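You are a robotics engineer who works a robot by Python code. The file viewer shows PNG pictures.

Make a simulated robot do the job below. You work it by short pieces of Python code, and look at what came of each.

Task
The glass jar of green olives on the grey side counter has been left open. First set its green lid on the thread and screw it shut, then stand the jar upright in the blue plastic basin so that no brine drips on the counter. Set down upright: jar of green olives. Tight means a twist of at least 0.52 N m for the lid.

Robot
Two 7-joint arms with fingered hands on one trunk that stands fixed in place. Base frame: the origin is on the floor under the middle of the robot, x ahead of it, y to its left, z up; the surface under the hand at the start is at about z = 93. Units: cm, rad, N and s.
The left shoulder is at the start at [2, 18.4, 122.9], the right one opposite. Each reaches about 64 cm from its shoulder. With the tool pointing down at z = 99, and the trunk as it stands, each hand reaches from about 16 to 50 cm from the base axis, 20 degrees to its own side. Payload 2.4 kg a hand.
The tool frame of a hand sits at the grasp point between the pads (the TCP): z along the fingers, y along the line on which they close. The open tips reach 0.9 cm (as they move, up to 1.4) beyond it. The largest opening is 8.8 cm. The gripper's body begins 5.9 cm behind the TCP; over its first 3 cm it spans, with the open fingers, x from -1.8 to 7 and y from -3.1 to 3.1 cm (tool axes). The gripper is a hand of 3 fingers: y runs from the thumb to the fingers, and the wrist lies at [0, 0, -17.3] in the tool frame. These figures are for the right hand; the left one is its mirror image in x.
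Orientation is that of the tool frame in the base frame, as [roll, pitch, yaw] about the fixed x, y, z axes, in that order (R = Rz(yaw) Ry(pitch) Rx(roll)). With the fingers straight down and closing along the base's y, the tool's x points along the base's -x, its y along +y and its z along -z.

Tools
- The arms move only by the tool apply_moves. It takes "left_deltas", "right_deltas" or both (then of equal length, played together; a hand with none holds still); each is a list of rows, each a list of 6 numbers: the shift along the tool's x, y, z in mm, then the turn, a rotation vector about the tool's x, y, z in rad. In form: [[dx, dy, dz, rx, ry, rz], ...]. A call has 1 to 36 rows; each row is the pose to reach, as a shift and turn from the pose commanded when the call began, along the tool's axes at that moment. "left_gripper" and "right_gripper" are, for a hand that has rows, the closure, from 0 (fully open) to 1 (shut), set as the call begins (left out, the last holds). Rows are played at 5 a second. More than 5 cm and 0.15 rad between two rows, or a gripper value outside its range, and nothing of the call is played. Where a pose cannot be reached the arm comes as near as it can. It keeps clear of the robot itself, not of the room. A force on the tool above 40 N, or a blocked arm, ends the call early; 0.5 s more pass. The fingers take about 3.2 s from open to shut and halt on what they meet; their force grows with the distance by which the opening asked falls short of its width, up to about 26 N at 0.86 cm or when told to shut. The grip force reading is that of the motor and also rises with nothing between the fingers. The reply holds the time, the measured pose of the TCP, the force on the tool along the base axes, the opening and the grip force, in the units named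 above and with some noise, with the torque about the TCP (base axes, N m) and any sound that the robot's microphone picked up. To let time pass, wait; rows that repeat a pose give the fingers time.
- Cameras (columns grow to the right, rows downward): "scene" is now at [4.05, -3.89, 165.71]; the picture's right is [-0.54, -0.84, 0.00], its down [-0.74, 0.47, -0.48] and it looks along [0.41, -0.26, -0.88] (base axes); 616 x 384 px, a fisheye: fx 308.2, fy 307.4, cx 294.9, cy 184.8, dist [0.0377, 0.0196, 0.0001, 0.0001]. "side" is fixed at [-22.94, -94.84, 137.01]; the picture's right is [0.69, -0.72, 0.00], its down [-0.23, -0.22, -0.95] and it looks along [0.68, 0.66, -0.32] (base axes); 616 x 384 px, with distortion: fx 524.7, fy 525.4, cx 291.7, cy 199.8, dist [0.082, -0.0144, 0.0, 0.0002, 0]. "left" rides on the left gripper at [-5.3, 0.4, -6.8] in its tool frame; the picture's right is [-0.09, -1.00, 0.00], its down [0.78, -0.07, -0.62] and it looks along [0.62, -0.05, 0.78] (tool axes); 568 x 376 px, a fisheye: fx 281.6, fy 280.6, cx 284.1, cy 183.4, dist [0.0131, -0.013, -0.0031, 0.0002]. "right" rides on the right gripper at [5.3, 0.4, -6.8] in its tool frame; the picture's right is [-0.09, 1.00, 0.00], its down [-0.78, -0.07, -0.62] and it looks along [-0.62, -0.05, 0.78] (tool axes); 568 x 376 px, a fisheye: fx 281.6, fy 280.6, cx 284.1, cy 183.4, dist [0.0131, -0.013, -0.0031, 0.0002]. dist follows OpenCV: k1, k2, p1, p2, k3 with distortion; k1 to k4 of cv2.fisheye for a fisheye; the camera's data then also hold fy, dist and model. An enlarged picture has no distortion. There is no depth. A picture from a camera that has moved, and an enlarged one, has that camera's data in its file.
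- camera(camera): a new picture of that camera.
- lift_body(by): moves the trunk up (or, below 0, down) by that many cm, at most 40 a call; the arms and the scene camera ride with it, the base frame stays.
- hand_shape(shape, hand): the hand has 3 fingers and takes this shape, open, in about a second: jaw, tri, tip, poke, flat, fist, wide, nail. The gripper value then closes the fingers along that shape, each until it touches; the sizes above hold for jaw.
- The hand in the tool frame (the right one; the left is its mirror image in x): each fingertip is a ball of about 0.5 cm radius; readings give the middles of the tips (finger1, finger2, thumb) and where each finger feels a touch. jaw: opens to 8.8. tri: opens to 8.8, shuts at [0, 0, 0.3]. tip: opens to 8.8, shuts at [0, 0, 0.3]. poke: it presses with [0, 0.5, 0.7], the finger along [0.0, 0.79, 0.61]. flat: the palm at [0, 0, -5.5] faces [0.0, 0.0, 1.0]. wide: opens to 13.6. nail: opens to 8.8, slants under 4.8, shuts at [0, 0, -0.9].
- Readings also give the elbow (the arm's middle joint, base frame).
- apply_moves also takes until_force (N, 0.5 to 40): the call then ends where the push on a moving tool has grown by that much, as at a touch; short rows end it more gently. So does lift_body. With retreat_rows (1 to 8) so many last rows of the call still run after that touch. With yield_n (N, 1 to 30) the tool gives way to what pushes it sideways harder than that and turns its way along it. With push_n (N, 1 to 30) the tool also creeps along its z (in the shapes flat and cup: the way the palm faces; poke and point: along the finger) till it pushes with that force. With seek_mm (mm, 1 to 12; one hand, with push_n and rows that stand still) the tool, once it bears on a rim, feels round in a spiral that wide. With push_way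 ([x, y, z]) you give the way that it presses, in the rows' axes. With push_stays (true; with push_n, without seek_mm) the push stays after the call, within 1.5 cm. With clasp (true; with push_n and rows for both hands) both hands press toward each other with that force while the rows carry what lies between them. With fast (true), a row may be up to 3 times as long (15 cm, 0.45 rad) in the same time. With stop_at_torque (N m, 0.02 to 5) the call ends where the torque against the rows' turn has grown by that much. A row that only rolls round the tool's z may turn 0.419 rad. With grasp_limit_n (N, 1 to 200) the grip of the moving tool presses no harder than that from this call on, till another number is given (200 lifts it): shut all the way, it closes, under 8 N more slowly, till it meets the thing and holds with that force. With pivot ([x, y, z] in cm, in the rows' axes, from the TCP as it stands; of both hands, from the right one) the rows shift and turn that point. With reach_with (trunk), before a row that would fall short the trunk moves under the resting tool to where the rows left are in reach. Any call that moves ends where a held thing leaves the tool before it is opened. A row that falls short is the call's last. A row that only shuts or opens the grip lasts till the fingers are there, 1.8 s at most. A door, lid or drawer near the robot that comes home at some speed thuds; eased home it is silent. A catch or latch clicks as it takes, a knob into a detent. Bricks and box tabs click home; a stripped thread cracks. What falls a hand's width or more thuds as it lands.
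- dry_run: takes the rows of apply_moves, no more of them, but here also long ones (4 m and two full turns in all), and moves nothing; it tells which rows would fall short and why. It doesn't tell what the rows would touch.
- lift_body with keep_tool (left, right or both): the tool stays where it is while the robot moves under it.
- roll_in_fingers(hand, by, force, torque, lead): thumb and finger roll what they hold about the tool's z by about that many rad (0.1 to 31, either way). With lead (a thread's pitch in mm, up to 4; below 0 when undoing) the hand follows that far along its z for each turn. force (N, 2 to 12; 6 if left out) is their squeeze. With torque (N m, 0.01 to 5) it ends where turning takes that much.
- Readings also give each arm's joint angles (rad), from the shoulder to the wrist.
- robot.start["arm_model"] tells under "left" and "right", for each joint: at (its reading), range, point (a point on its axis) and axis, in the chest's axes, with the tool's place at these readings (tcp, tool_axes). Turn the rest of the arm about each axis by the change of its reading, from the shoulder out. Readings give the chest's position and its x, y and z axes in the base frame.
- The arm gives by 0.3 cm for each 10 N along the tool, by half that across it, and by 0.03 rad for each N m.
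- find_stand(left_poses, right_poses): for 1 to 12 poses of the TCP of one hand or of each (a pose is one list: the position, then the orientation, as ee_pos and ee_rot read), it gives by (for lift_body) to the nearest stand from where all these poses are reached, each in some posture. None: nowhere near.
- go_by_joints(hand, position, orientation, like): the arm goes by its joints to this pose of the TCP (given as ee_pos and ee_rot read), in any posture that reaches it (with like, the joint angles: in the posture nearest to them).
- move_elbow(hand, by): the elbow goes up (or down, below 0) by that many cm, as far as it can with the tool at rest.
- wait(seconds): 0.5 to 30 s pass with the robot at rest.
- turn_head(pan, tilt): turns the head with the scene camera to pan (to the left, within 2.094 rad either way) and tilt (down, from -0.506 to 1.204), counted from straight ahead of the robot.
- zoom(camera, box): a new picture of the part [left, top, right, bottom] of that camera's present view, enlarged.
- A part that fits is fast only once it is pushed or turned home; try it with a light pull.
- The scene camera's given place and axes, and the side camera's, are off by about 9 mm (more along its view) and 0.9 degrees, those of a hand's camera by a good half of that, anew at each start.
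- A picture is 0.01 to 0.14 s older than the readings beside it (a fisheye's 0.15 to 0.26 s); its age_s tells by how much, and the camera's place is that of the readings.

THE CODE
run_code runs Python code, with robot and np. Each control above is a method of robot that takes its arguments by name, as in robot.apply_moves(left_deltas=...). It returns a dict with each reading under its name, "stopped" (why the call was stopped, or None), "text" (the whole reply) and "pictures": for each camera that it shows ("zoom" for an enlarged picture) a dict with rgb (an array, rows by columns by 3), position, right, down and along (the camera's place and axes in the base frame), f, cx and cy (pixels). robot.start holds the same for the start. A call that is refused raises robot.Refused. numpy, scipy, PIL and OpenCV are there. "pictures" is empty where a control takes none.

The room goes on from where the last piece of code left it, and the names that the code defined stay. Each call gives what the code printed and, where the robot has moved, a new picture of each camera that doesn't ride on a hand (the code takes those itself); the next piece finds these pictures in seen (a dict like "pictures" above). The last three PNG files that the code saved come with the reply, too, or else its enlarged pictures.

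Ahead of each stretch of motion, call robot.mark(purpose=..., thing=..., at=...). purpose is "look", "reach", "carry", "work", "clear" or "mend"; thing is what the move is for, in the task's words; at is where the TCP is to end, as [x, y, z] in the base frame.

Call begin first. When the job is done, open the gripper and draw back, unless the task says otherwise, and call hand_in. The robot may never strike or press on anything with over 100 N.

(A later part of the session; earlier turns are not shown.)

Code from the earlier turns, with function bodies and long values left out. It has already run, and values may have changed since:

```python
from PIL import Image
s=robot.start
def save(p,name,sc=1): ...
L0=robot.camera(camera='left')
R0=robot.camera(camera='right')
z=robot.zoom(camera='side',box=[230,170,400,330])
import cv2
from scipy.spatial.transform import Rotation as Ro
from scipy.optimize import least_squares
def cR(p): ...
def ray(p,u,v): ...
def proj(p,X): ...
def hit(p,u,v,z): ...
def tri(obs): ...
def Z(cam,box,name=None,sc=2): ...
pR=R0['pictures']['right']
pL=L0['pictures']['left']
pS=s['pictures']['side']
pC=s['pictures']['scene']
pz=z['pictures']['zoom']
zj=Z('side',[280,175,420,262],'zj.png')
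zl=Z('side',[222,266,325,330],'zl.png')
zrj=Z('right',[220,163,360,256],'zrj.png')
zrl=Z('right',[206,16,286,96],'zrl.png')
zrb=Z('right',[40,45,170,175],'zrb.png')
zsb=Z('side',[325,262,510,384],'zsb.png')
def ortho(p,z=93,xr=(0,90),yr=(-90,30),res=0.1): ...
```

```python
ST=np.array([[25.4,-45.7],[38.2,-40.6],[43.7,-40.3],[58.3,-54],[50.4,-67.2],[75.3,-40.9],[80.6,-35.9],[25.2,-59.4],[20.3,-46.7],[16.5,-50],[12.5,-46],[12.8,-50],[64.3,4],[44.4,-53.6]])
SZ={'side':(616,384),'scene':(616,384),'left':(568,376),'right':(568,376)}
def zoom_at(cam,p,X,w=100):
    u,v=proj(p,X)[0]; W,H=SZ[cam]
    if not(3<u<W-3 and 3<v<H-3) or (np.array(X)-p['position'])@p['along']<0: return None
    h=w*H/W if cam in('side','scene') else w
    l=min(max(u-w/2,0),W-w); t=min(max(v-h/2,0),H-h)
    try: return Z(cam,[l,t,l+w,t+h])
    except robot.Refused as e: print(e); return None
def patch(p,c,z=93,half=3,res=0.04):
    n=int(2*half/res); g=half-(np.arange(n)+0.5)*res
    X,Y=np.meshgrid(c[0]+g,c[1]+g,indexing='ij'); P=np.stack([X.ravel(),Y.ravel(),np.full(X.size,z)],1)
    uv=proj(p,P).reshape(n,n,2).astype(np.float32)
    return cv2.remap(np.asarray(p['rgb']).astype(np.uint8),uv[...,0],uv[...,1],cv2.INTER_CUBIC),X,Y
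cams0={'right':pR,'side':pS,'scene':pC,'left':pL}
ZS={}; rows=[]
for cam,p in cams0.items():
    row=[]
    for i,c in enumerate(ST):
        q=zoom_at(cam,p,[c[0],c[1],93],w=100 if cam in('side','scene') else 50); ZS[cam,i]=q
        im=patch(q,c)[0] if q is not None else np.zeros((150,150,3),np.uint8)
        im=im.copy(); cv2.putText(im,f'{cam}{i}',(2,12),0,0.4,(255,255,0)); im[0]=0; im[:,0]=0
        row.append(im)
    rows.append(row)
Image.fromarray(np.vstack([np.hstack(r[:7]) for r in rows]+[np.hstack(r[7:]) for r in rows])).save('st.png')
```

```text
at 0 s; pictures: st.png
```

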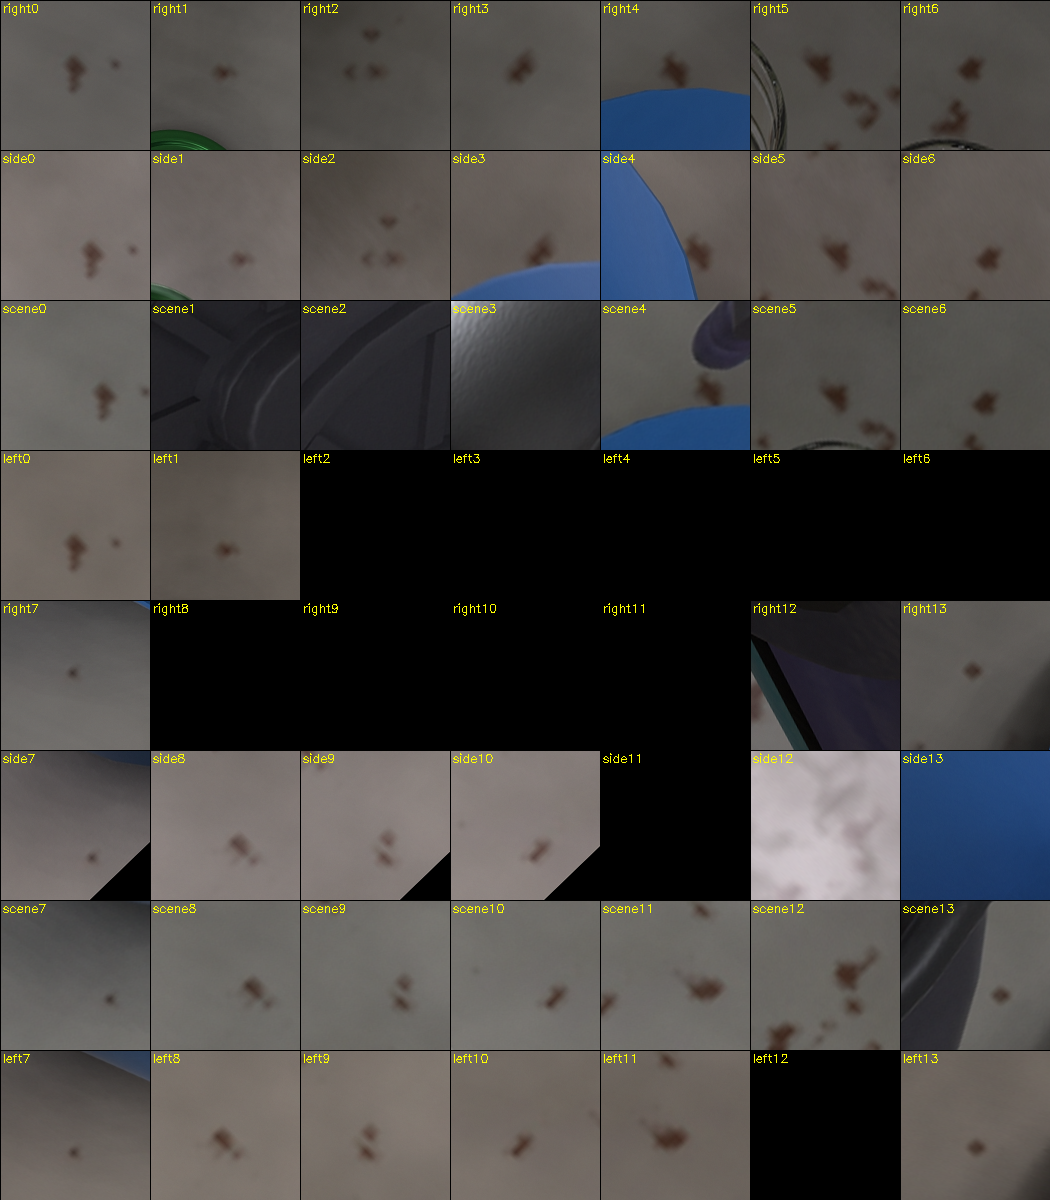

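```python
clicks={'right':{0:(75,70),1:(223,72),2:(371,34),3:(521,68),4:(675,69),5:(819,66),6:(971,68),7:(73,672),13:(972,670)},
'side':{0:(92,256),1:(240,259),2:(388,221),5:(837,254),6:(989,258),7:(92,857),8:(239,846),9:(385,858),10:(539,850)},
'scene':{0:(104,397),5:(835,396),6:(985,403),7:(110,998),8:(253,990),9:(402,1003),10:(555,996),11:(705,988),13:(1001,995)},
'left':{0:(76,548),1:(226,550),7:(74,1152),8:(223,1141),9:(367,1152),10:(521,1146),11:(670,1138),13:(976,1147)}}
OBS=[]
for cam,d in clicks.items():
    for i,(u,v) in d.items():
        q=ZS[cam,i]; im,X,Y=patch(q,ST[i]); u%=150; v%=150
        g=im[...,1].astype(float); yy,xx=np.mgrid[:150,:150]
        rad={0:22,8:24,9:9,7:8,13:12,2:12}.get(i,18)
        for it in range(4):
            rr=np.hypot(xx-u,yy-v); bg=np.median(g[(rr>rad)&(rr<rad+5)]); w=np.clip((bg-g)/bg-0.08,0,1)*(rr<=rad)*(g>5)
            u=(w*xx).sum()/w.sum(); v=(w*yy).sum()/w.sum()
        P=[ST[i][0]+3-(v+.5)*.04,ST[i][1]+3-(u+.5)*.04,93]
        OBS.append((cam,q,i,proj(q,P)[0]))
CN=['right','left','side','scene']
def corr(p,e):
    R=cR(p); q=dict(p); R2=R@Ro.from_rotvec(e[3:]).as_matrix(); q['position']=p['position']+R@e[:3]
    q['right'],q['down'],q['along']=R2.T; return q
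SIG={'right':[.3]*3+[.005]*3,'left':[.3]*3+[.005]*3,'side':[.5,.5,.9]+[.009]*3,'scene':[.5,.5,.9]+[.009]*3}
def res(x):
    E={c:x[6*k:6*k+6] for k,c in enumerate(CN)}; z0=x[24]; L=x[25:].reshape(-1,2); r=[]
    for cam,q,i,uv in OBS: r+=list((proj(corr(q,E[cam]),[*L[i],z0])[0]-uv)/q['f']/0.0006)
    for c in CN: r+=list(E[c]/SIG[c])
    r.append((z0-93)/0.5); r+=list((L-ST).ravel()/50); return np.array(r)
sol=least_squares(res,np.r_[np.zeros(24),93,ST.ravel()])
E={c:sol.x[6*k:6*k+6] for k,c in enumerate(CN)}; z0=sol.x[24]; LM=sol.x[25:].reshape(-1,2)
print(E,z0,sol.cost, np.sqrt(np.diag(np.linalg.inv(sol.jac.T@sol.jac)))[24:29])
h2=lambda U,V:((U+.5)/2-.5,(V+.5)/2-.5)
def fitcircle(obs,x0):
    def r(x): return [np.linalg.norm(hit(p,*h2(*uv),x[2])[:2]-x[:2])-x[3] for p,pts in obs for uv in pts]
    o=least_squares(r,x0); return o.x,np.abs(o.fun).max()
cS=lambda p:corr(p,E['side']); cRt=lambda p:corr(p,E['right']); cL=lambda p:corr(p,E['left']); cC=lambda p:corr(p,E['scene'])
print('mouth',fitcircle([(cS(zj),[(478,113),(763,118),(620,72),(620,160)]),(cRt(zrj),[(411,780),(719,775),(565,678),(565,882)])],[58,-34,106,3]))
print('lid',fitcircle([(cS(zl),[(370,355),(862,352),(620,230),(610,470)]),(cRt(zrl),[(323,600),(866,660),(570,338),(620,924)])],[32,-38,94,3]))
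print('basin',fitcircle([(cS(zsb),[(142,270),(1080,380),(520,88),(700,565),(400,510),(900,175)]),(cRt(zrb),[(317,530),(505,342),(1044,800),(840,979),(890,512),(500,835)])],[35,-62,100,10]))
print('basin floor',fitcircle([(cS(zsb),[(310,462),(520,398),(400,412),(700,428)]),(cRt(zrb),[(608,540),(730,421),(910,812),(700,722),(1015,750)])],[35,-62,93,6]))
# jar body radius and lid base
for p,uv in ((cS(zj),(428,400)),(cS(zj),(797,400)),(cRt(zrj),(380,520)),(cRt(zrj),(742,520))):
    d=ray(p,*h2(*uv))[:2]; d/=np.linalg.norm(d); print(np.array([-d[1],d[0]])@(np.array([58,-33.7])-p['position'][:2]))
print('lid foot',hit(cS(zl),*h2(610,558),z0),'jar foot',hit(cS(zj),*h2(605,716),z0),hit(cRt(zrj),*h2(560,254),z0))
```

```text
{'right': array([-0.121, -0.34 , -0.461, -0.   , -0.003, -0.002]), 'left': array([ 0.047, -0.468, -0.193, -0.002,  0.005, -0.001]), 'side': array([ 0.145, -0.235,  0.537,  0.001,  0.002, -0.001]), 'scene': array([-0.099,  0.201,  0.225,  0.005, -0.01 ,  0.009])} 92.96089201519953 7.791468776875967 [0.302 0.23  0.266 0.246 0.256]
mouth (array([ 57.611, -33.979, 106.077,   3.209]), np.float64(0.16510592568318483))
lid (array([ 31.696, -38.476,  94.289,   3.414]), np.float64(0.007566218379713163))
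basin (array([ 35.341, -62.316,  99.889,   9.849]), np.float64(0.1515510245966709))
basin floor (array([ 35.357, -62.311,  93.175,   6.713]), np.float64(0.0836144765811575))
-4.271409336986354
4.173347192951209
4.572059407128897
-3.8768961526566965
lid foot [ 29.235 -40.857  92.961] jar foot [ 54.734 -36.274  92.961] [ 53.788 -33.683  92.961]
at 0 s; pictures: none, as the robot has not moved
```

```python
AM=s['arm_model']
def fk(side,q,chest=np.array([0.12,0.01,122.99]),full=False):
    m=AM[side]; R=np.eye(3); t=np.zeros(3); pts=[]
    for i in range(7):
        p=np.array(m['point'][i]); a=np.array(m['axis'][i]); a=a/np.linalg.norm(a)
        pts.append(R@p+t+chest)
        Ri=cv2.Rodrigues(a*(q[i]-m['at'][i]))[0]
        t=t+R@(p-Ri@p); R=R@Ri
    P=R@np.array(m['tcp'])+t+chest; Rt=R@np.array(m['tool_axes']).T
    return (P,Rt,pts) if full else (P,Rt)
def ik(side,P,R,q0,dz=0,w=0.02):
    ch=np.array([0.12,0.01,122.99+dz]); rg=np.array(AM[side]['range'])
    q0=np.clip(q0,rg[:,0]+.031,rg[:,1]-.031)
    def r(q):
        p,Rq=fk(side,q,ch); return np.r_[p-P,20*cv2.Rodrigues(R.T@Rq)[0].ravel(),w*(q-q0)]
    o=least_squares(r,q0,bounds=(rg[:,0]+.03,rg[:,1]-.03),max_nfev=60); return o.x,np.linalg.norm(o.fun[:6])
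def Rside(yaw,pitch,xup=True):
    y_,p_=np.radians([yaw,pitch]); zt=np.array([np.cos(y_)*np.cos(p_),np.sin(y_)*np.cos(p_),-np.sin(p_)])
    xt=np.array([np.cos(y_)*np.sin(p_),np.sin(y_)*np.sin(p_),np.cos(p_)])*(1 if xup else -1)
    return np.stack([xt,np.cross(zt,xt),zt],1)
def Rdown(yaw): return Rside(yaw,90)   # yaw = bearing of the tool's x
rpy=lambda R:[float(a) for a in Ro.from_matrix(R).as_euler('xyz')]
qR0=np.array(s['right_joint angles']); qL0=np.array(s['left_joint angles'])
rng=np.random.default_rng(0)
def sols(side,P,R,dz=0,n=14):
    rg=np.array(AM[side]['range']); out=[]
    for k in range(n):
        q,e=ik(side,np.array(P,float),R,rng.uniform(rg[:,0],rg[:,1]),dz)
        if e<0.1: out.append(q)
    for q in sorted(out,key=lambda q:q[0]): print('  ',q,'elbow',fk(side,q,np.array([0.12,0.01,122.99+dz]),True)[2][3].round(1))
for dz in (0,-10):
    print('dz',dz)
    print('R jar');sols('right',[57.7,-34,101],Rside(-16,25),dz,8)
    print('R basin');sols('right',[35.3,-62.3,102],Rside(-53,30),dz,8)
    print('L hold');sols('left',[44,-17,97.5],Rside(-40,0,False),dz,8)
    print('R top');sols('right',[44,-17,106],Rdown(90),dz,8)
    print('R lid');sols('right',[31.7,-38.5,94],Rdown(90),dz,8)
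```

```text
dz 0
R jar
   [ 1.079  0.605  1.961  0.778  0.223  0.445 -0.438] elbow [ 21.1 -30.  113.9]
   [ 1.281 -0.114 -1.415  0.778 -0.257  0.402 -2.971] elbow [ 25.  -18.3 115.8]
   [1.446 0.568 0.942 0.778 0.243 0.361 0.407] elbow [ 23.  -29.5 118.8]
R basin
   [ 0.606  1.363  2.223  1.106 -2.728 -0.578  2.972] elbow [  7.4 -41.4 118.2]
   [1.248 1.393 1.378 1.106 0.42  0.523 0.066] elbow [  8.3 -41.5 120.4]
   [ 1.757  0.63  -0.668  1.107  2.832 -0.404 -0.716] elbow [ 20.5 -33.8 124.4]
   [1.8   1.311 0.595 1.106 0.393 0.462 0.363] elbow [  9.9 -41.2 122.6]
   [1.894 1.264 0.411 1.106 0.371 0.44  0.488] elbow [ 10.6 -40.9 123.4]
   [1.975 1.171 0.169 1.106 0.313 0.405 0.729] elbow [ 12.  -40.3 124.5]
L hold
   [ 0.641 -0.332  2.193  0.615 -2.343  0.329  1.15 ] elbow [ 16.4   8.6 106.4]
   [ 0.757 -0.281  1.825  0.615 -1.789  0.445  0.984] elbow [ 17.9   9.4 107.3]
   [ 0.851 -0.27   1.548  0.615 -1.477  0.544  0.971] elbow [ 18.9   9.5 108.2]
   [ 1.083 -0.362  0.807  0.614 -0.809  0.78   1.145] elbow [ 20.4   8.2 111.3]
R top
   [ 1.386  0.461  1.958  1.104 -1.859 -1.762  0.582] elbow [ 24.4 -26.9 119.9]
   [ 1.414  0.471  1.9    1.104 -1.814 -1.734  0.59 ] elbow [ 24.4 -27.1 120.3]
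   [ 1.669  0.487  1.388  1.104  1.71   1.489 -2.539] elbow [ 24.4 -27.4 124.7]
   [ 1.677  0.486  1.374  1.103 -1.42  -1.482  0.601] elbow [ 24.4 -27.3 124.9]
   [ 2.029  0.248  0.526  1.103 -0.655 -1.104  0.371] elbow [ 24.2 -23.  131.4]
   [ 2.06  -0.265 -0.406  1.104 -2.588  1.074  2.886] elbow [ 23.8 -13.1 131.9]
R lid
   [ 1.835  1.152  0.672  1.471  1.778  0.936 -2.94 ] elbow [ 13.4 -39.6 124. ]
   [ 2.026  0.965  0.257  1.471 -1.056 -0.726  0.094] elbow [ 15.9 -37.7 127. ]
   [ 2.061  0.712 -0.072  1.472  2.64   0.531  2.905] elbow [ 19.2 -34.2 129.2]
   [ 2.063  0.749 -0.029  1.472  2.541  0.552  2.972] elbow [ 18.7 -34.8 129. ]
dz -10
R jar
   [ 1.285  0.757  1.912  1.062  0.502  0.699 -0.632] elbow [ 20.6 -33.1 108.5]
   [ 1.806 -0.103 -0.823  1.063 -0.639  0.395  2.972] elbow [ 25.8 -17.9 116.9]
   [ 1.814 -0.096 -0.804  1.064  2.507 -0.389 -0.195] elbow [ 25.8 -18.  117. ]
   [1.843 0.644 0.726 1.062 0.65  0.424 0.124] elbow [ 22.  -31.4 116.6]
   [ 1.974  0.415  0.194  1.063 -2.704 -0.273 -2.315] elbow [ 23.4 -27.6 119.3]
   [ 1.984  0.352  0.078  1.063 -2.832 -0.248 -2.069] elbow [ 23.8 -26.5 119.7]
R basin
   [-0.846  2.463  2.459  1.274  2.831 -0.214 -1.131] elbow [ 16.6 -34.7 123.2]
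   [ 1.067  0.395 -2.003  1.275  2.755 -1.033  1.032] elbow [ 21.2 -29.8 103.8]
   [ 1.982  1.523  1.029  1.273  0.717  0.745 -0.437] elbow [  5.7 -42.2 113.1]
   [ 2.138  0.544 -0.86   1.275  2.432 -0.318 -0.453] elbow [ 19.4 -32.5 122. ]
   [ 2.14   0.546 -0.857  1.274 -0.708  0.315  2.683] elbow [ 19.4 -32.5 122. ]
   [ 2.244  0.63  -0.742  1.274 -0.496  0.24   2.29 ] elbow [ 17.6 -33.9 122.9]
   [ 2.487  0.89  -0.455  1.274  0.55   0.253  0.774] elbow [ 12.6 -37.7 122.8]
   [ 2.693  1.393  0.115  1.274 -2.363 -0.64   2.883] elbow [  6.4 -41.9 115.9]
L hold
   [ 0.592 -0.243  2.308  1.225 -0.433  0.291 -0.869] elbow [16.2 10.8 95.1]
   [ 0.91  -0.075  1.811  1.225 -0.694  0.515 -0.022] elbow [21.2 14.1 99. ]
   [ 1.043 -0.056  1.616  1.225 -0.678  0.607  0.189] elbow [ 22.7  14.5 101.2]
   [ 1.17  -0.062  1.432  1.224  2.505 -0.691 -2.773] elbow [ 23.8  14.4 103.4]
   [ 1.289 -0.089  1.257  1.224 -0.579  0.766  0.53 ] elbow [ 24.5  13.8 105.7]
   [ 1.486 -0.188  0.951  1.224 -0.45   0.883  0.81 ] elbow [ 25.   11.9 109.6]
R top
   [ 1.789  0.43   1.621  0.966 -1.485 -1.8    0.551] elbow [ 24.3 -26.  118.1]
   [ 1.881  0.426  1.414  0.967  1.818  1.71  -2.605] elbow [ 24.  -25.9 119.6]
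   [ 1.977  0.401  1.193  0.966 -1.147 -1.617  0.503] elbow [ 23.6 -25.5 121.2]
   [ 2.056  0.364  0.999  0.967  2.155  1.539 -2.681] elbow [ 23.2 -24.9 122.6]
   [ 2.216 -0.269 -0.496  0.967  0.559 -1.384 -0.233] elbow [ 22.2 -13.3 125.3]
   [ 2.271  0.028  0.129  0.967 -0.12  -1.312  0.093] elbow [ 22.  -18.8 126.5]
R lid
   [ 0.775  1.257  2.508  1.601  1.35   1.739 -2.925] elbow [  9.8 -40.7 108.2]
   [ 1.413 -0.162 -1.691  1.601 -1.417  1.669  1.72 ] elbow [ 25.9 -17.1 109.6]
   [ 2.213  0.177 -0.691  1.601  0.647 -0.793 -1.061] elbow [ 21.9 -24.3 125.3]
   [ 2.306  0.305 -0.548  1.601 -2.807  0.713  2.299] elbow [ 20.2 -26.9 126.4]
   [ 2.412  1.15   0.357  1.601  1.895  1.164 -2.955] elbow [ 11.  -39.9 119.3]
   [ 2.477  0.7   -0.181  1.601  2.552  0.773  2.972] elbow [ 15.2 -34.2 125.6]
at 0 s; pictures: none, as the robot has not moved
```

```python
zh=Z('side',[130,0,290,100],'zh.png'); zh2=Z('scene',[135,125,275,212],'zh2.png')
W=np.array([44.5,-16.5])
print(robot.find_stand(left_poses=[[*W,97.3]+rpy(Rside(-40,0,False))],right_poses=[[57.7,-34,101]+rpy(Rside(-10,25)),[*W,101]+rpy(Rside(25,25)),[31.7,-38.5,94]+rpy(Rdown(230)),[*W,106]+rpy(Rdown(280)),[*W,110]+rpy(Rdown(280)),[35.3,-62.3,102]+rpy(Rside(-45,28))])['text'])
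for uv in [(640,8),(760,130),(850,230)]: print(hit(cRt(pR),*h2(*uv),z0))
```

```text
solution.py:74: UserWarning: Gimbal lock detected. Setting third angle to zero since it is not possible to uniquely determine all angles.
by: None
[ 24.637 -27.059  92.961]
[ 34.341 -17.977  92.961]
[43.336 -8.759 92.961]
at 0 s; pictures: scene, side, zh.png, zh2.png
```

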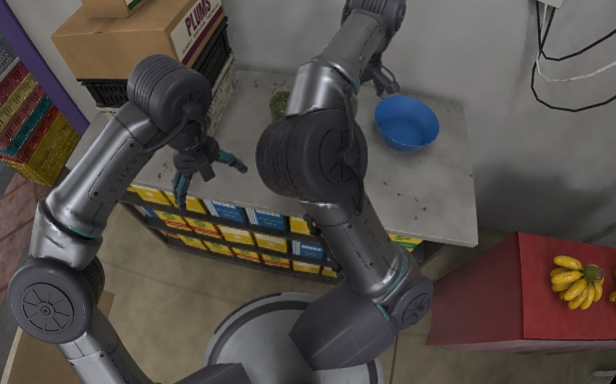

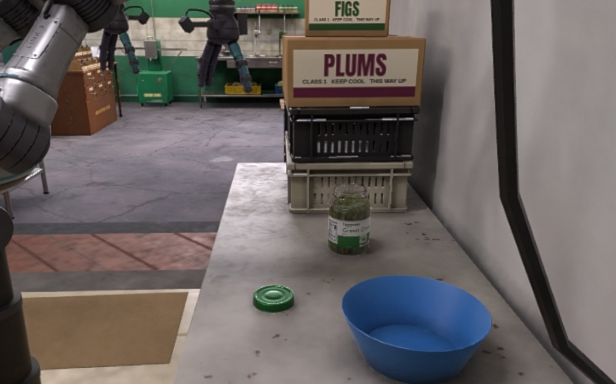

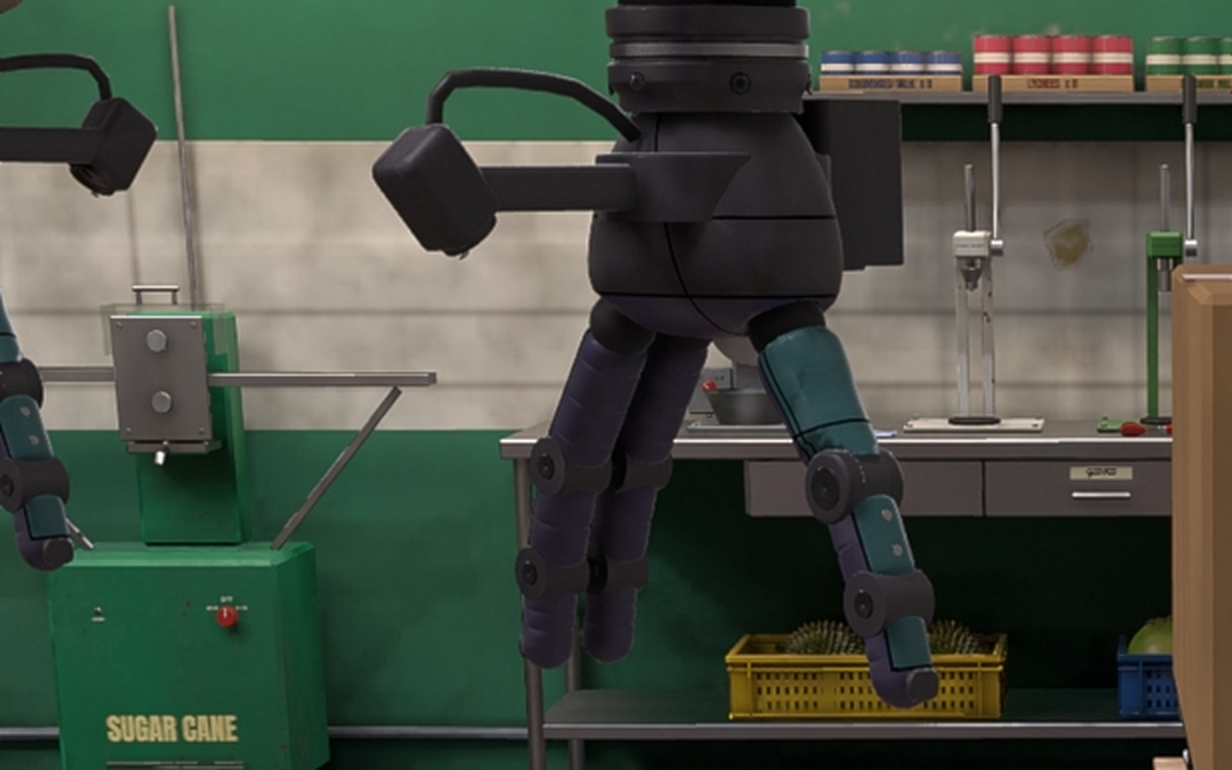

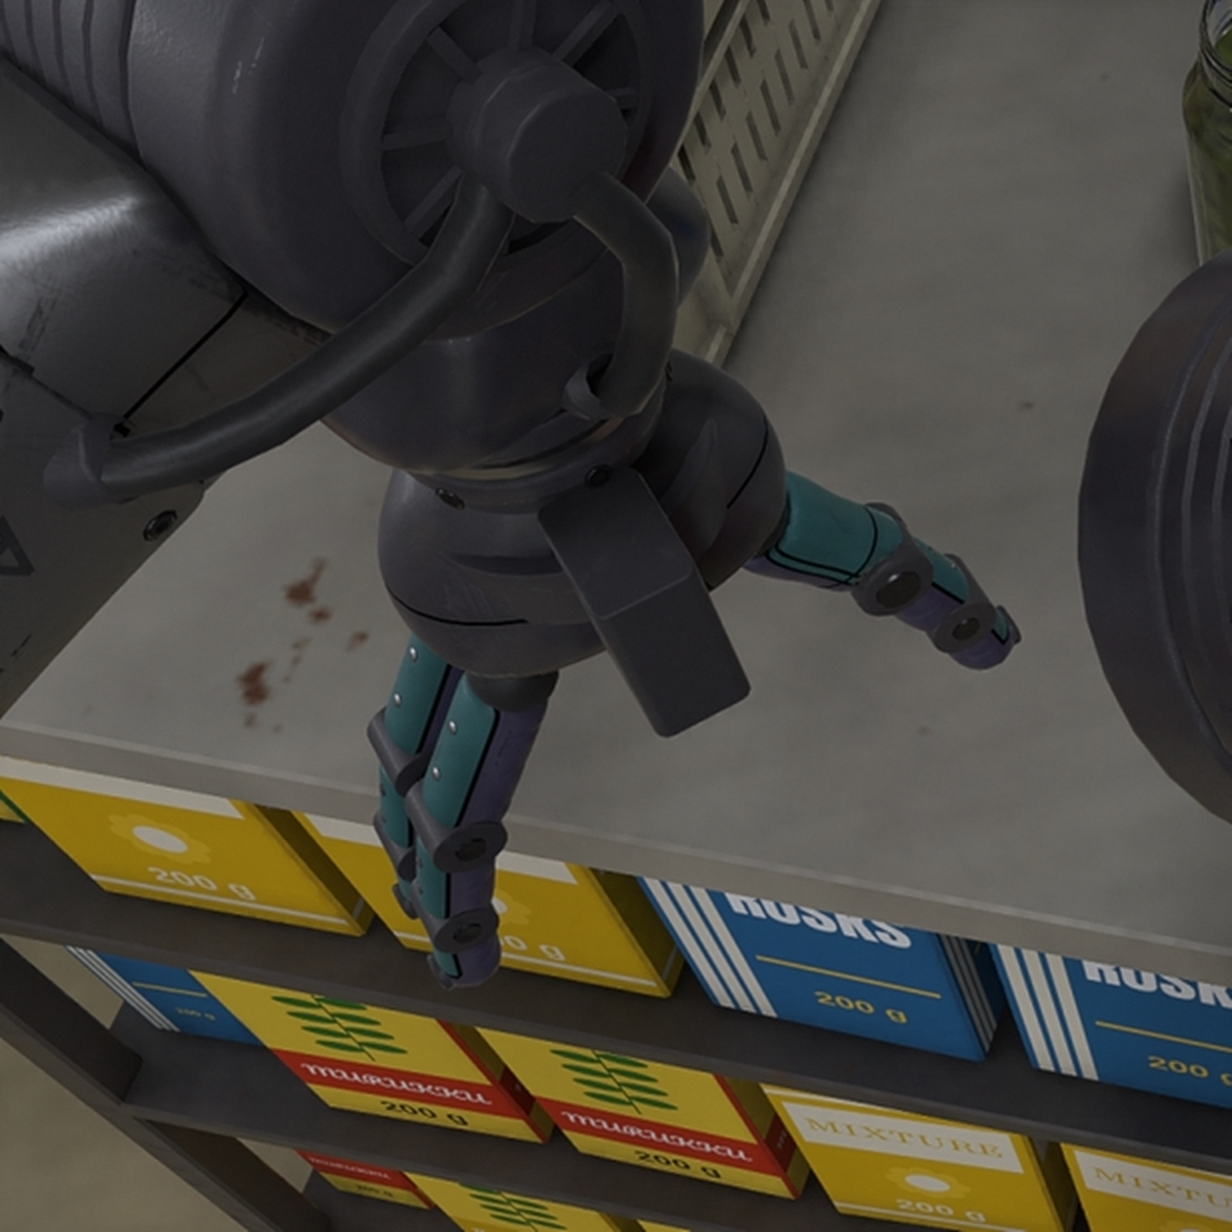

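```python
import warnings; warnings.filterwarnings('ignore')
def fs(side,P,R):
    return robot.find_stand(**{side+'_poses':[[float(a) for a in P]+rpy(R)]})['text']
for pit in (15,20,25,30): print('jar',pit,fs('right',[57.7,-34,101],Rside(-15,pit)),fs('right',[57.7,-34,104],Rside(-15,pit)))
print('W side',fs('right',[*W,101],Rside(25,25)))
print('lid',fs('right',[31.7,-38.5,94],Rdown(230)))
for w in ([44.5,-16.5],[43,-18],[46,-15],[41,-20]):
    print(w,'top',[fs('right',[*w,z_],Rdown(280)) for z_ in (106,110)],'left',[fs('left',[*w,97.3],Rside(y_,p_,False)) for y_,p_ in((-40,2),(-50,2),(-60,2),(-50,10))])
for pit in (20,25,30): print('basin',pit,fs('right',[35.3,-62.3,102],Rside(-50,pit)),fs('right',[35.3,-62.3,112],Rside(-50,pit)))
```

```text
jar 15 by: -20.0 by: -10.0
jar 20 by: -10.0 by: -10.0
jar 25 by: -10.0 by: -10.0
jar 30 by: -10.0 by: -10.0
W side by: 0.0
lid by: -10.0
[44.5, -16.5] top ['by: 0.0', 'by: 0.0'] left ['by: -20.0', 'by: -20.0', 'by: -20.0', 'by: -20.0']
[43, -18] top ['by: 0.0', 'by: 0.0'] left ['by: -20.0', 'by: -20.0', 'by: -20.0', 'by: -20.0']
[46, -15] top ['by: None', 'by: None'] left ['by: -20.0', 'by: -20.0', 'by: -20.0', 'by: -20.0']
[41, -20] top ['by: 0.0', 'by: 0.0'] left ['by: -20.0', 'by: -20.0', 'by: -20.0', 'by: -20.0']
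basin 20 by: -10.0 by: 0.0
basin 25 by: -10.0 by: 0.0
basin 30 by: -10.0 by: 0.0
at 0 s; pictures: scene, side
```

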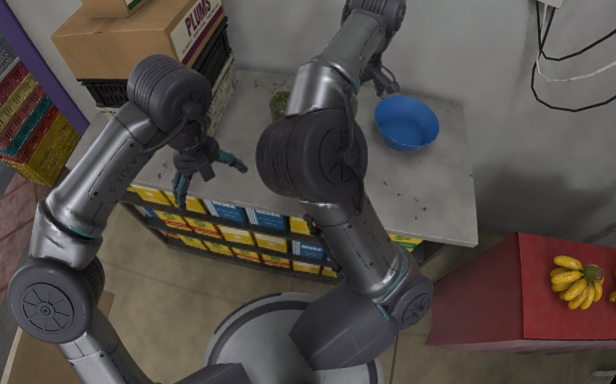

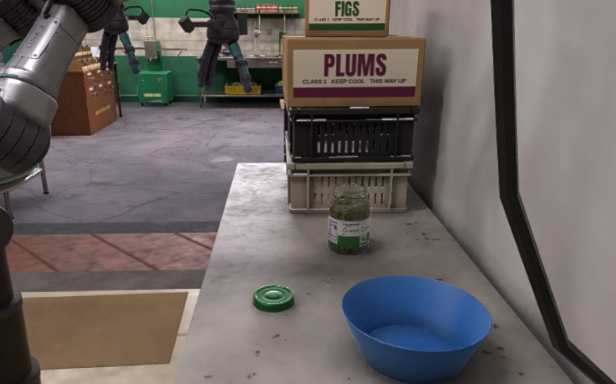

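```python
from scipy.spatial.transform import Slerp
from scipy.interpolate import PchipInterpolator
last=s
def pose(side,r=None):
    r=r or last; return np.array(r[side+'_ee_pos'],float),Ro.from_euler('xyz',r[side+'_ee_rot']).as_matrix()
def torows(P0,R0,poses):
    return [[float(a) for a in np.r_[10*R0.T@(np.array(P)-P0),Ro.from_matrix(R0.T@R).as_rotvec()]] for P,R in poses]
def line(P0,R0,P1,R1,n,ease=True):
    sl=Slerp([0,1],Ro.from_matrix([R0,R1])); t=np.arange(1,n+1)/n
    if ease: t=(1-np.cos(np.pi*t))/2
    return [(np.array(P0)+(np.array(P1)-P0)*a,sl(min(a,1)).as_matrix()) for a in t]
PL,RL=pose('left')
for w in ([42,-19.5],[43.5,-18]):
  for d in (10,14,18):
    for yaw in (-45,-58):
        Rg=Rside(yaw,3,False); G=np.array([*w,97.3+d])
        r=robot.dry_run(left_deltas=torows(PL,RL,[(G-10*Rg[:,2],Rg),(G,Rg)]))
        print(w,d,yaw,r['text'])
```

```text
[42, -19.5] 10 -45 every row is in reach
left fingertips at the last pose, as now bent (base frame): [[45.6, -16.3, 108.1], [45.6, -16.2, 106.5], [38.6, -23.3, 107.3]]
[42, -19.5] 10 -58 every row is in reach
left fingertips at the last pose, as now bent (base frame): [[46.3, -17.2, 108.1], [46.2, -17.1, 106.5], [37.9, -22.4, 107.3]]
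[42, -19.5] 14 -45 every row is in reach
left fingertips at the last pose, as now bent (base frame): [[45.6, -16.3, 112.1], [45.6, -16.2, 110.5], [38.6, -23.3, 111.3]]
[42, -19.5] 14 -58 every row is in reach
left fingertips at the last pose, as now bent (base frame): [[46.3, -17.2, 112.1], [46.2, -17.1, 110.5], [37.9, -22.4, 111.3]]
[42, -19.5] 18 -45 every row is in reach
left fingertips at the last pose, as now bent (base frame): [[45.6, -16.3, 116.1], [45.6, -16.2, 114.5], [38.6, -23.3, 115.3]]
[42, -19.5] 18 -58 every row is in reach
left fingertips at the last pose, as now bent (base frame): [[46.3, -17.2, 116.1], [46.2, -17.1, 114.5], [37.9, -22.4, 115.3]]
[43.5, -18] 10 -45 every row is in reach
left fingertips at the last pose, as now bent (base frame): [[47.1, -14.8, 108.1], [47.1, -14.7, 106.5], [40.1, -21.8, 107.3]]
[43.5, -18] 10 -58 every row is in reach
left fingertips at the last pose, as now bent (base frame): [[47.8, -15.7, 108.1], [47.7, -15.6, 106.5], [39.4, -20.9, 107.3]]
[43.5, -18] 14 -45 every row is in reach
left fingertips at the last pose, as now bent (base frame): [[47.1, -14.8, 112.1], [47.1, -14.7, 110.5], [40.1, -21.8, 111.3]]
[43.5, -18] 14 -58 every row is in reach
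left fingertips at the last pose, as now bent (base frame): [[47.8, -15.7, 112.1], [47.7, -15.6, 110.5], [39.4, -20.9, 111.3]]
[43.5, -18] 18 -45 every row is in reach
left fingertips at the last pose, as now bent (base frame): [[47.1, -14.8, 116.1], [47.1, -14.7, 114.5], [40.1, -21.8, 115.3]]
[43.5, -18] 18 -58 every row is in reach
left fingertips at the last pose, as now bent (base frame): [[47.8, -15.7, 116.1], [47.7, -15.6, 114.5], [39.4, -20.9, 115.3]]
at 0 s; pictures: scene, side
```

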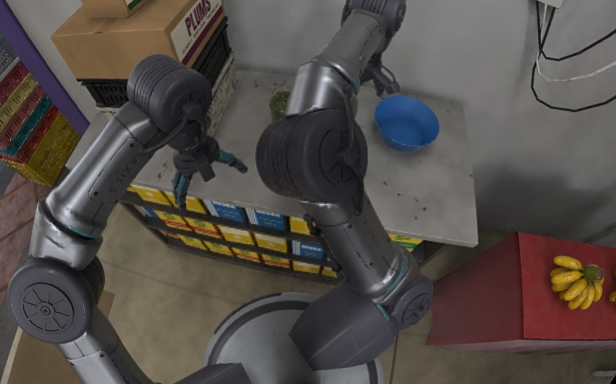

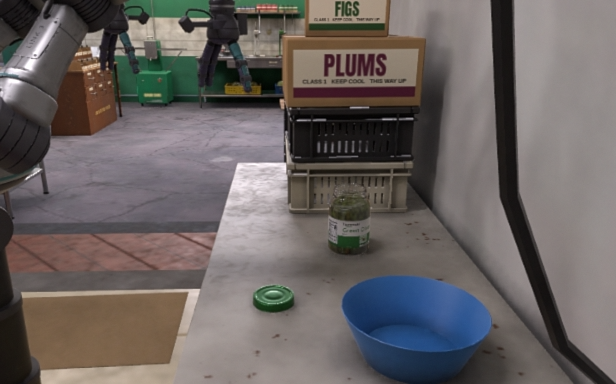

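```python
PR,RR=pose('right'); DZ=-12; W=np.array([42.,-19.5])
J=np.array([57.7,-34.05]); Rg=Rside(-8,25); G=np.array([*J,100.8]); Pre=G-12*Rg[:,2]
for seed in ([2,0.4,0.3,1.6,0.3,0.3,0],[1.8,0.8,1.0,1.6,0.5,0.5,0],[2.2,0,-0.6,1.6,-0.8,0.4,2.5],[2.2,0,-0.6,1.6,-2.5,0.4,-2.5]):
    q,e=ik('right',Pre,Rg,np.array(seed),DZ); print('q',q,e)
    for t in np.linspace(0,1,7):
        P,R,pts=fk('right',qR0+(q-qR0)*t,full=True); print('   ',P.round(1),'z',R[:,2].round(2),'x',R[:,0].round(2),'elb',pts[3].round(1))
up=np.array([0,0,-DZ])
for sg in (1,-1):
    poses=[]
    for t in np.linspace(0,1,13)[1:]:
        R=Rside(-8*t,90-65*t)@Ro.from_rotvec([0,0,sg*np.pi*(1-t)]).as_matrix(); poses.append((PR+(Pre+up-PR)*t,R))
    poses+= [(G+up,Rg),(np.array([*W,102])+up,Rside(20,25))]
    print(sg,robot.dry_run(right_deltas=torows(PR,RR,poses))['text'])
```

```text
q [ 2.353  1.143  0.677  1.861  0.657  0.68  -0.176] 3.560961810250526e-05
    [ 28.8 -32.2 128.9] z [-0. -0. -1.] x [-1.  0.  0.] elb [ 17.2 -13.9 141.2]
    [ 38.  -28.6 122.9] z [ 0.4   0.48 -0.78] x [-0.9   0.04 -0.43] elb [ 18.4 -19.2 140.7]
    [ 45.1 -27.  123.2] z [ 0.75  0.61 -0.26] x [-0.62  0.5  -0.6 ] elb [ 18.7 -24.3 139.3]
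    [ 49.1 -30.5 124.3] z [0.95 0.28 0.15] x [-0.23  0.93 -0.28] elb [ 18.2 -29.  137.4]
    [ 49.8 -35.4 122. ] z [ 0.97 -0.18  0.13] x [0.14 0.94 0.31] elb [ 16.8 -33.1 135.1]
    [ 48.6 -36.2 117.9] z [ 0.92 -0.35 -0.19] x [0.36 0.52 0.77] elb [ 14.6 -36.7 132.5]
    [ 46.9 -32.5 117.9] z [ 0.9  -0.13 -0.42] x [ 0.42 -0.06  0.91] elb [ 11.6 -39.5 129.6]
q [ 2.045  1.238  1.084  1.86   0.689  0.779 -0.361] 2.9354957550754065e-05
    [ 28.8 -32.2 128.9] z [-0. -0. -1.] x [-1.  0.  0.] elb [ 17.2 -13.9 141.2]
    [ 38.3 -26.8 120.5] z [ 0.33  0.55 -0.76] x [-0.92  0.   -0.4 ] elb [ 19.4 -19.5 139.7]
    [ 45.4 -23.2 119.6] z [ 0.67  0.71 -0.21] x [-0.69  0.49 -0.54] elb [ 20.4 -24.8 137.3]
    [ 49.8 -26.  120.5] z [0.92 0.34 0.19] x [-0.31  0.93 -0.19] elb [ 20.1 -29.5 134.5]
    [ 50.8 -31.2 118.5] z [ 0.98 -0.16  0.12] x [0.1  0.92 0.39] elb [ 18.5 -33.8 131.6]
    [ 49.3 -33.4 115.9] z [ 0.92 -0.33 -0.22] x [0.37 0.49 0.79] elb [ 15.6 -37.4 128.9]
    [ 46.9 -32.5 117.9] z [ 0.9  -0.13 -0.42] x [ 0.42 -0.06  0.91] elb [ 11.5 -40.3 126.5]
q [ 2.413 -0.08  -0.587  1.861 -0.67   0.707  2.416] 1.1785998611436518e-05
    [ 28.8 -32.2 128.9] z [-0. -0. -1.] x [-1.  0.  0.] elb [ 17.2 -13.9 141.2]
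    [ 34.5 -30.8 126. ] z [ 0.27  0.14 -0.95] x [-0.92  0.32 -0.21] elb [ 17.7 -14.6 140.9]
    [ 39.5 -29.5 124.4] z [ 0.51  0.24 -0.83] x [-0.69  0.69 -0.23] elb [ 18.2 -15.3 140.7]
    [ 43.5 -29.  123.6] z [ 0.7   0.26 -0.66] x [-0.34  0.94  0.01] elb [ 18.6 -16.  140.4]
    [ 46.2 -29.6 122.8] z [ 0.84  0.19 -0.5 ] x [0.04 0.91 0.41] elb [ 19.  -16.7 140.1]
    [ 47.4 -31.  121. ] z [ 0.91  0.05 -0.42] x [0.33 0.54 0.77] elb [ 19.3 -17.3 139.8]
    [ 46.9 -32.5 117.9] z [ 0.9  -0.13 -0.42] x [ 0.42 -0.06  0.91] elb [ 19.7 -18.  139.4]
q [ 2.574  0.925  0.283  1.861 -2.623 -0.533 -2.934] 1.5459424781057072e-05
    [ 28.8 -32.2 128.9] z [-0. -0. -1.] x [-1.  0.  0.] elb [ 17.2 -13.9 141.2]
    [ 31.5 -36.4 121.6] z [ 0.09  0.02 -1.  ] x [-0.83 -0.56 -0.08] elb [ 17.7 -18.5 141.4]
    [ 34.5 -37.6 115.1] z [ 0.22  0.05 -0.98] x [-0.37 -0.92 -0.13] elb [ 17.5 -22.9 140.9]
    [ 38.  -36.3 110.7] z [ 0.39  0.07 -0.92] x [ 0.17 -0.99 -0.  ] elb [ 16.9 -27.  139.9]
    [ 41.8 -33.9 109.6] z [ 0.59  0.07 -0.81] x [ 0.52 -0.79  0.31] elb [ 15.7 -30.8 138.5]
    [ 45.2 -32.1 112.2] z [ 0.77  0.01 -0.64] x [ 0.57 -0.45  0.69] elb [ 14.2 -34.2 136.6]
    [ 46.9 -32.5 117.9] z [ 0.9  -0.13 -0.42] x [ 0.42 -0.06  0.91] elb [ 12.2 -37.1 134.3]
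1 right hand would fall short: row 14 (row 14: the arm is stretched; short by 15.5 cm and 4.276 rad; another posture of the arm reaches the last pose; with reach_with the robot looks for a place from which the rows are in reach)
right fingertips at the last pose, as now bent (base frame): [[44.3, -23.8, 114.6], [43.7, -24.0, 113.2], [40.5, -14.6, 113.9]]
-1 right hand would fall short: row 14 (row 14: the arm is stretched; short by 15.5 cm and 4.294 rad; another posture of the arm reaches the last pose; with reach_with the robot looks for a place from which the rows are in reach)
right fingertips at the last pose, as now bent (base frame): [[44.3, -23.8, 114.6], [43.7, -24.0, 113.2], [40.5, -14.6, 113.9]]
at 0 s; pictures: scene, side
```

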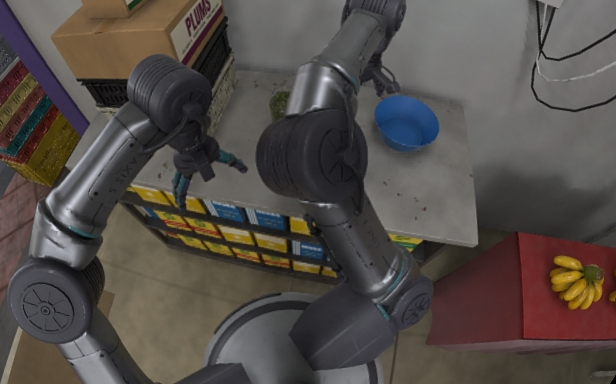

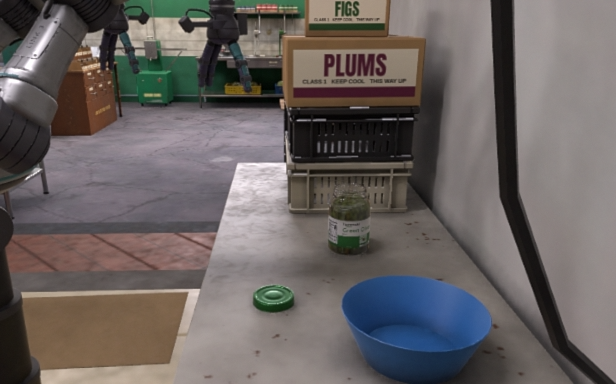

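```python
def show(r,sides=('right',)):
    global last; last=r
    for l in r['text'].split('\n'):
        if l.startswith(('chest axes','head pan','trunk travel')): continue
        if (l.startswith('left_') and 'left' not in sides) or (l.startswith('right_') and 'right' not in sides): continue
        print(l)
    return r
fl=lambda v:[float(a) for a in v]
robot.mark(purpose='reach',thing='jar of green olives',at=fl(G))
show(robot.hand_shape(shape='wide',hand='right'))
show(robot.go_by_joints(hand='right',position=fl(Pre+up),orientation=rpy(Rg),like=[2.045,1.238,1.084,1.86,0.689,0.779,-0.361]))
pR1=robot.camera(camera='right')['pictures']['right']
if not last['stopped']:
    show(robot.lift_body(by=DZ),('left','right'))
pR2=robot.camera(camera='right')['pictures']['right']; save(pR2,'r2.png',2)
```

```text
time_s: 0.9
right_ee_pos: [28.73, -32.27, 128.72]
right_ee_rot: [3.142, -0.002, 3.14]
right_wrist_force: [0.0, -0.7, 0.5]
right_torque: [-0.02, 0.0, 0.0]
right_finger_gap: 13.57
right_finger_force: 0.1
right_shape: wide
right_fingertips: [[0.8, 7.24, -1.17], [-0.81, 7.26, -1.22], [0.05, -7.26, -1.34]]
right_joint angles: [2.478, -0.295, -1.288, 1.45, -2.419, 1.71, 0.483]
right_elbow: [17.02, -13.96, 140.93]
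chest position: [0.12, 0.01, 122.99]
time_s: 4.6
right_ee_pos: [46.96, -32.5, 117.86]
right_ee_rot: [3.136, -1.135, -0.14]
right_wrist_force: [-0.3, -0.7, 0.4]
right_torque: [0.0, 0.0, -0.01]
right_finger_gap: 13.59
right_finger_force: 0.1
right_shape: wide
right_fingertips: [[0.8, 7.24, -1.17], [-0.81, 7.26, -1.22], [0.11, -7.28, -1.46]]
right_joint angles: [2.093, 1.223, 1.031, 1.857, 0.695, 0.775, -0.346]
right_elbow: [11.35, -40.21, 126.75]
chest position: [0.12, -0.0, 122.99]
time_s: 6.7
left_ee_pos: [27.13, -4.82, 117.52]
left_ee_rot: [-3.141, 0.0, -3.141]
left_wrist_force: [1.1, -0.8, -0.7]
left_torque: [0.02, -0.03, 0.03]
left_finger_gap: 8.77
left_finger_force: 0.1
left_shape: jaw
left_fingertips: [[-0.83, 4.88, 0.31], [0.83, 4.9, 0.35], [0.08, -5.04, 0.34]]
left_joint angles: [2.335, -0.054, 1.569, 1.114, 2.295, 1.843, -0.3]
left_elbow: [19.1, 14.51, 127.45]
right_ee_pos: [46.91, -32.62, 105.93]
right_ee_rot: [3.132, -1.132, -0.134]
right_wrist_force: [-0.6, 0.2, 0.2]
right_torque: [0.0, 0.01, 0.02]
right_finger_gap: 13.59
right_finger_force: 0.0
right_shape: wide
right_fingertips: [[0.8, 7.24, -1.17], [-0.81, 7.26, -1.22], [0.11, -7.28, -1.46]]
right_joint angles: [2.075, 1.229, 1.054, 1.859, 0.695, 0.782, -0.356]
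right_elbow: [11.51, -40.22, 114.76]
chest position: [0.09, -0.0, 110.77]
at 7 s; pictures: scene, side, r2.png
```

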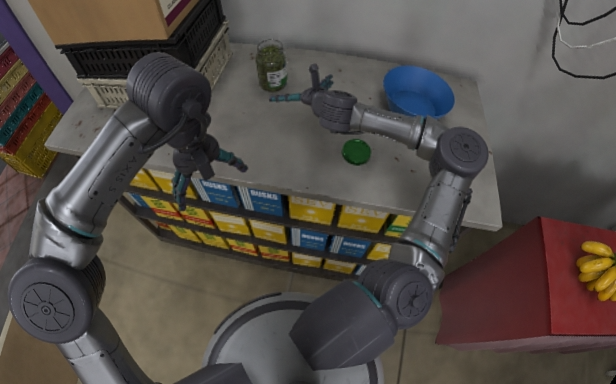

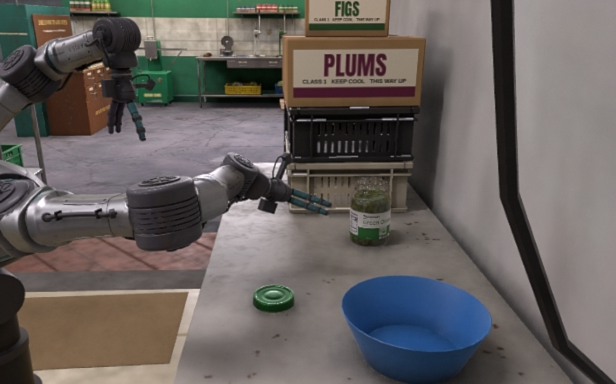

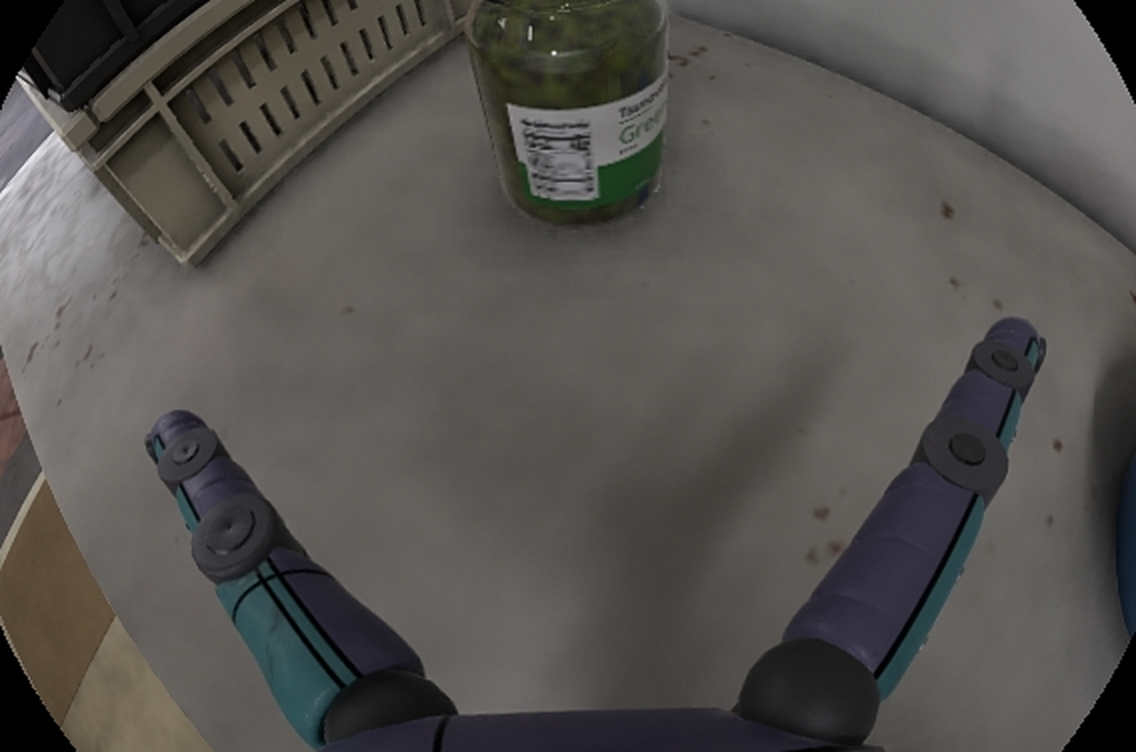

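```python
save(pR1,'r1.png',2)
zj2=Z('side',[290,165,430,252],'zj2.png'); zc2=Z('scene',[222,20,322,120],'zc2.png')
print(proj(cRt(pR1),[[*J,106.1],[*J,93]])*2, proj(cRt(pR2),[[*J,106.1],[*J,93]])*2)
```

```text
[[580.397 268.194]
 [592.3   389.305]] [[558.988  23.143]
 [584.076 283.731]]
at 7 s; pictures: r1.png, zj2.png, zc2.png
```

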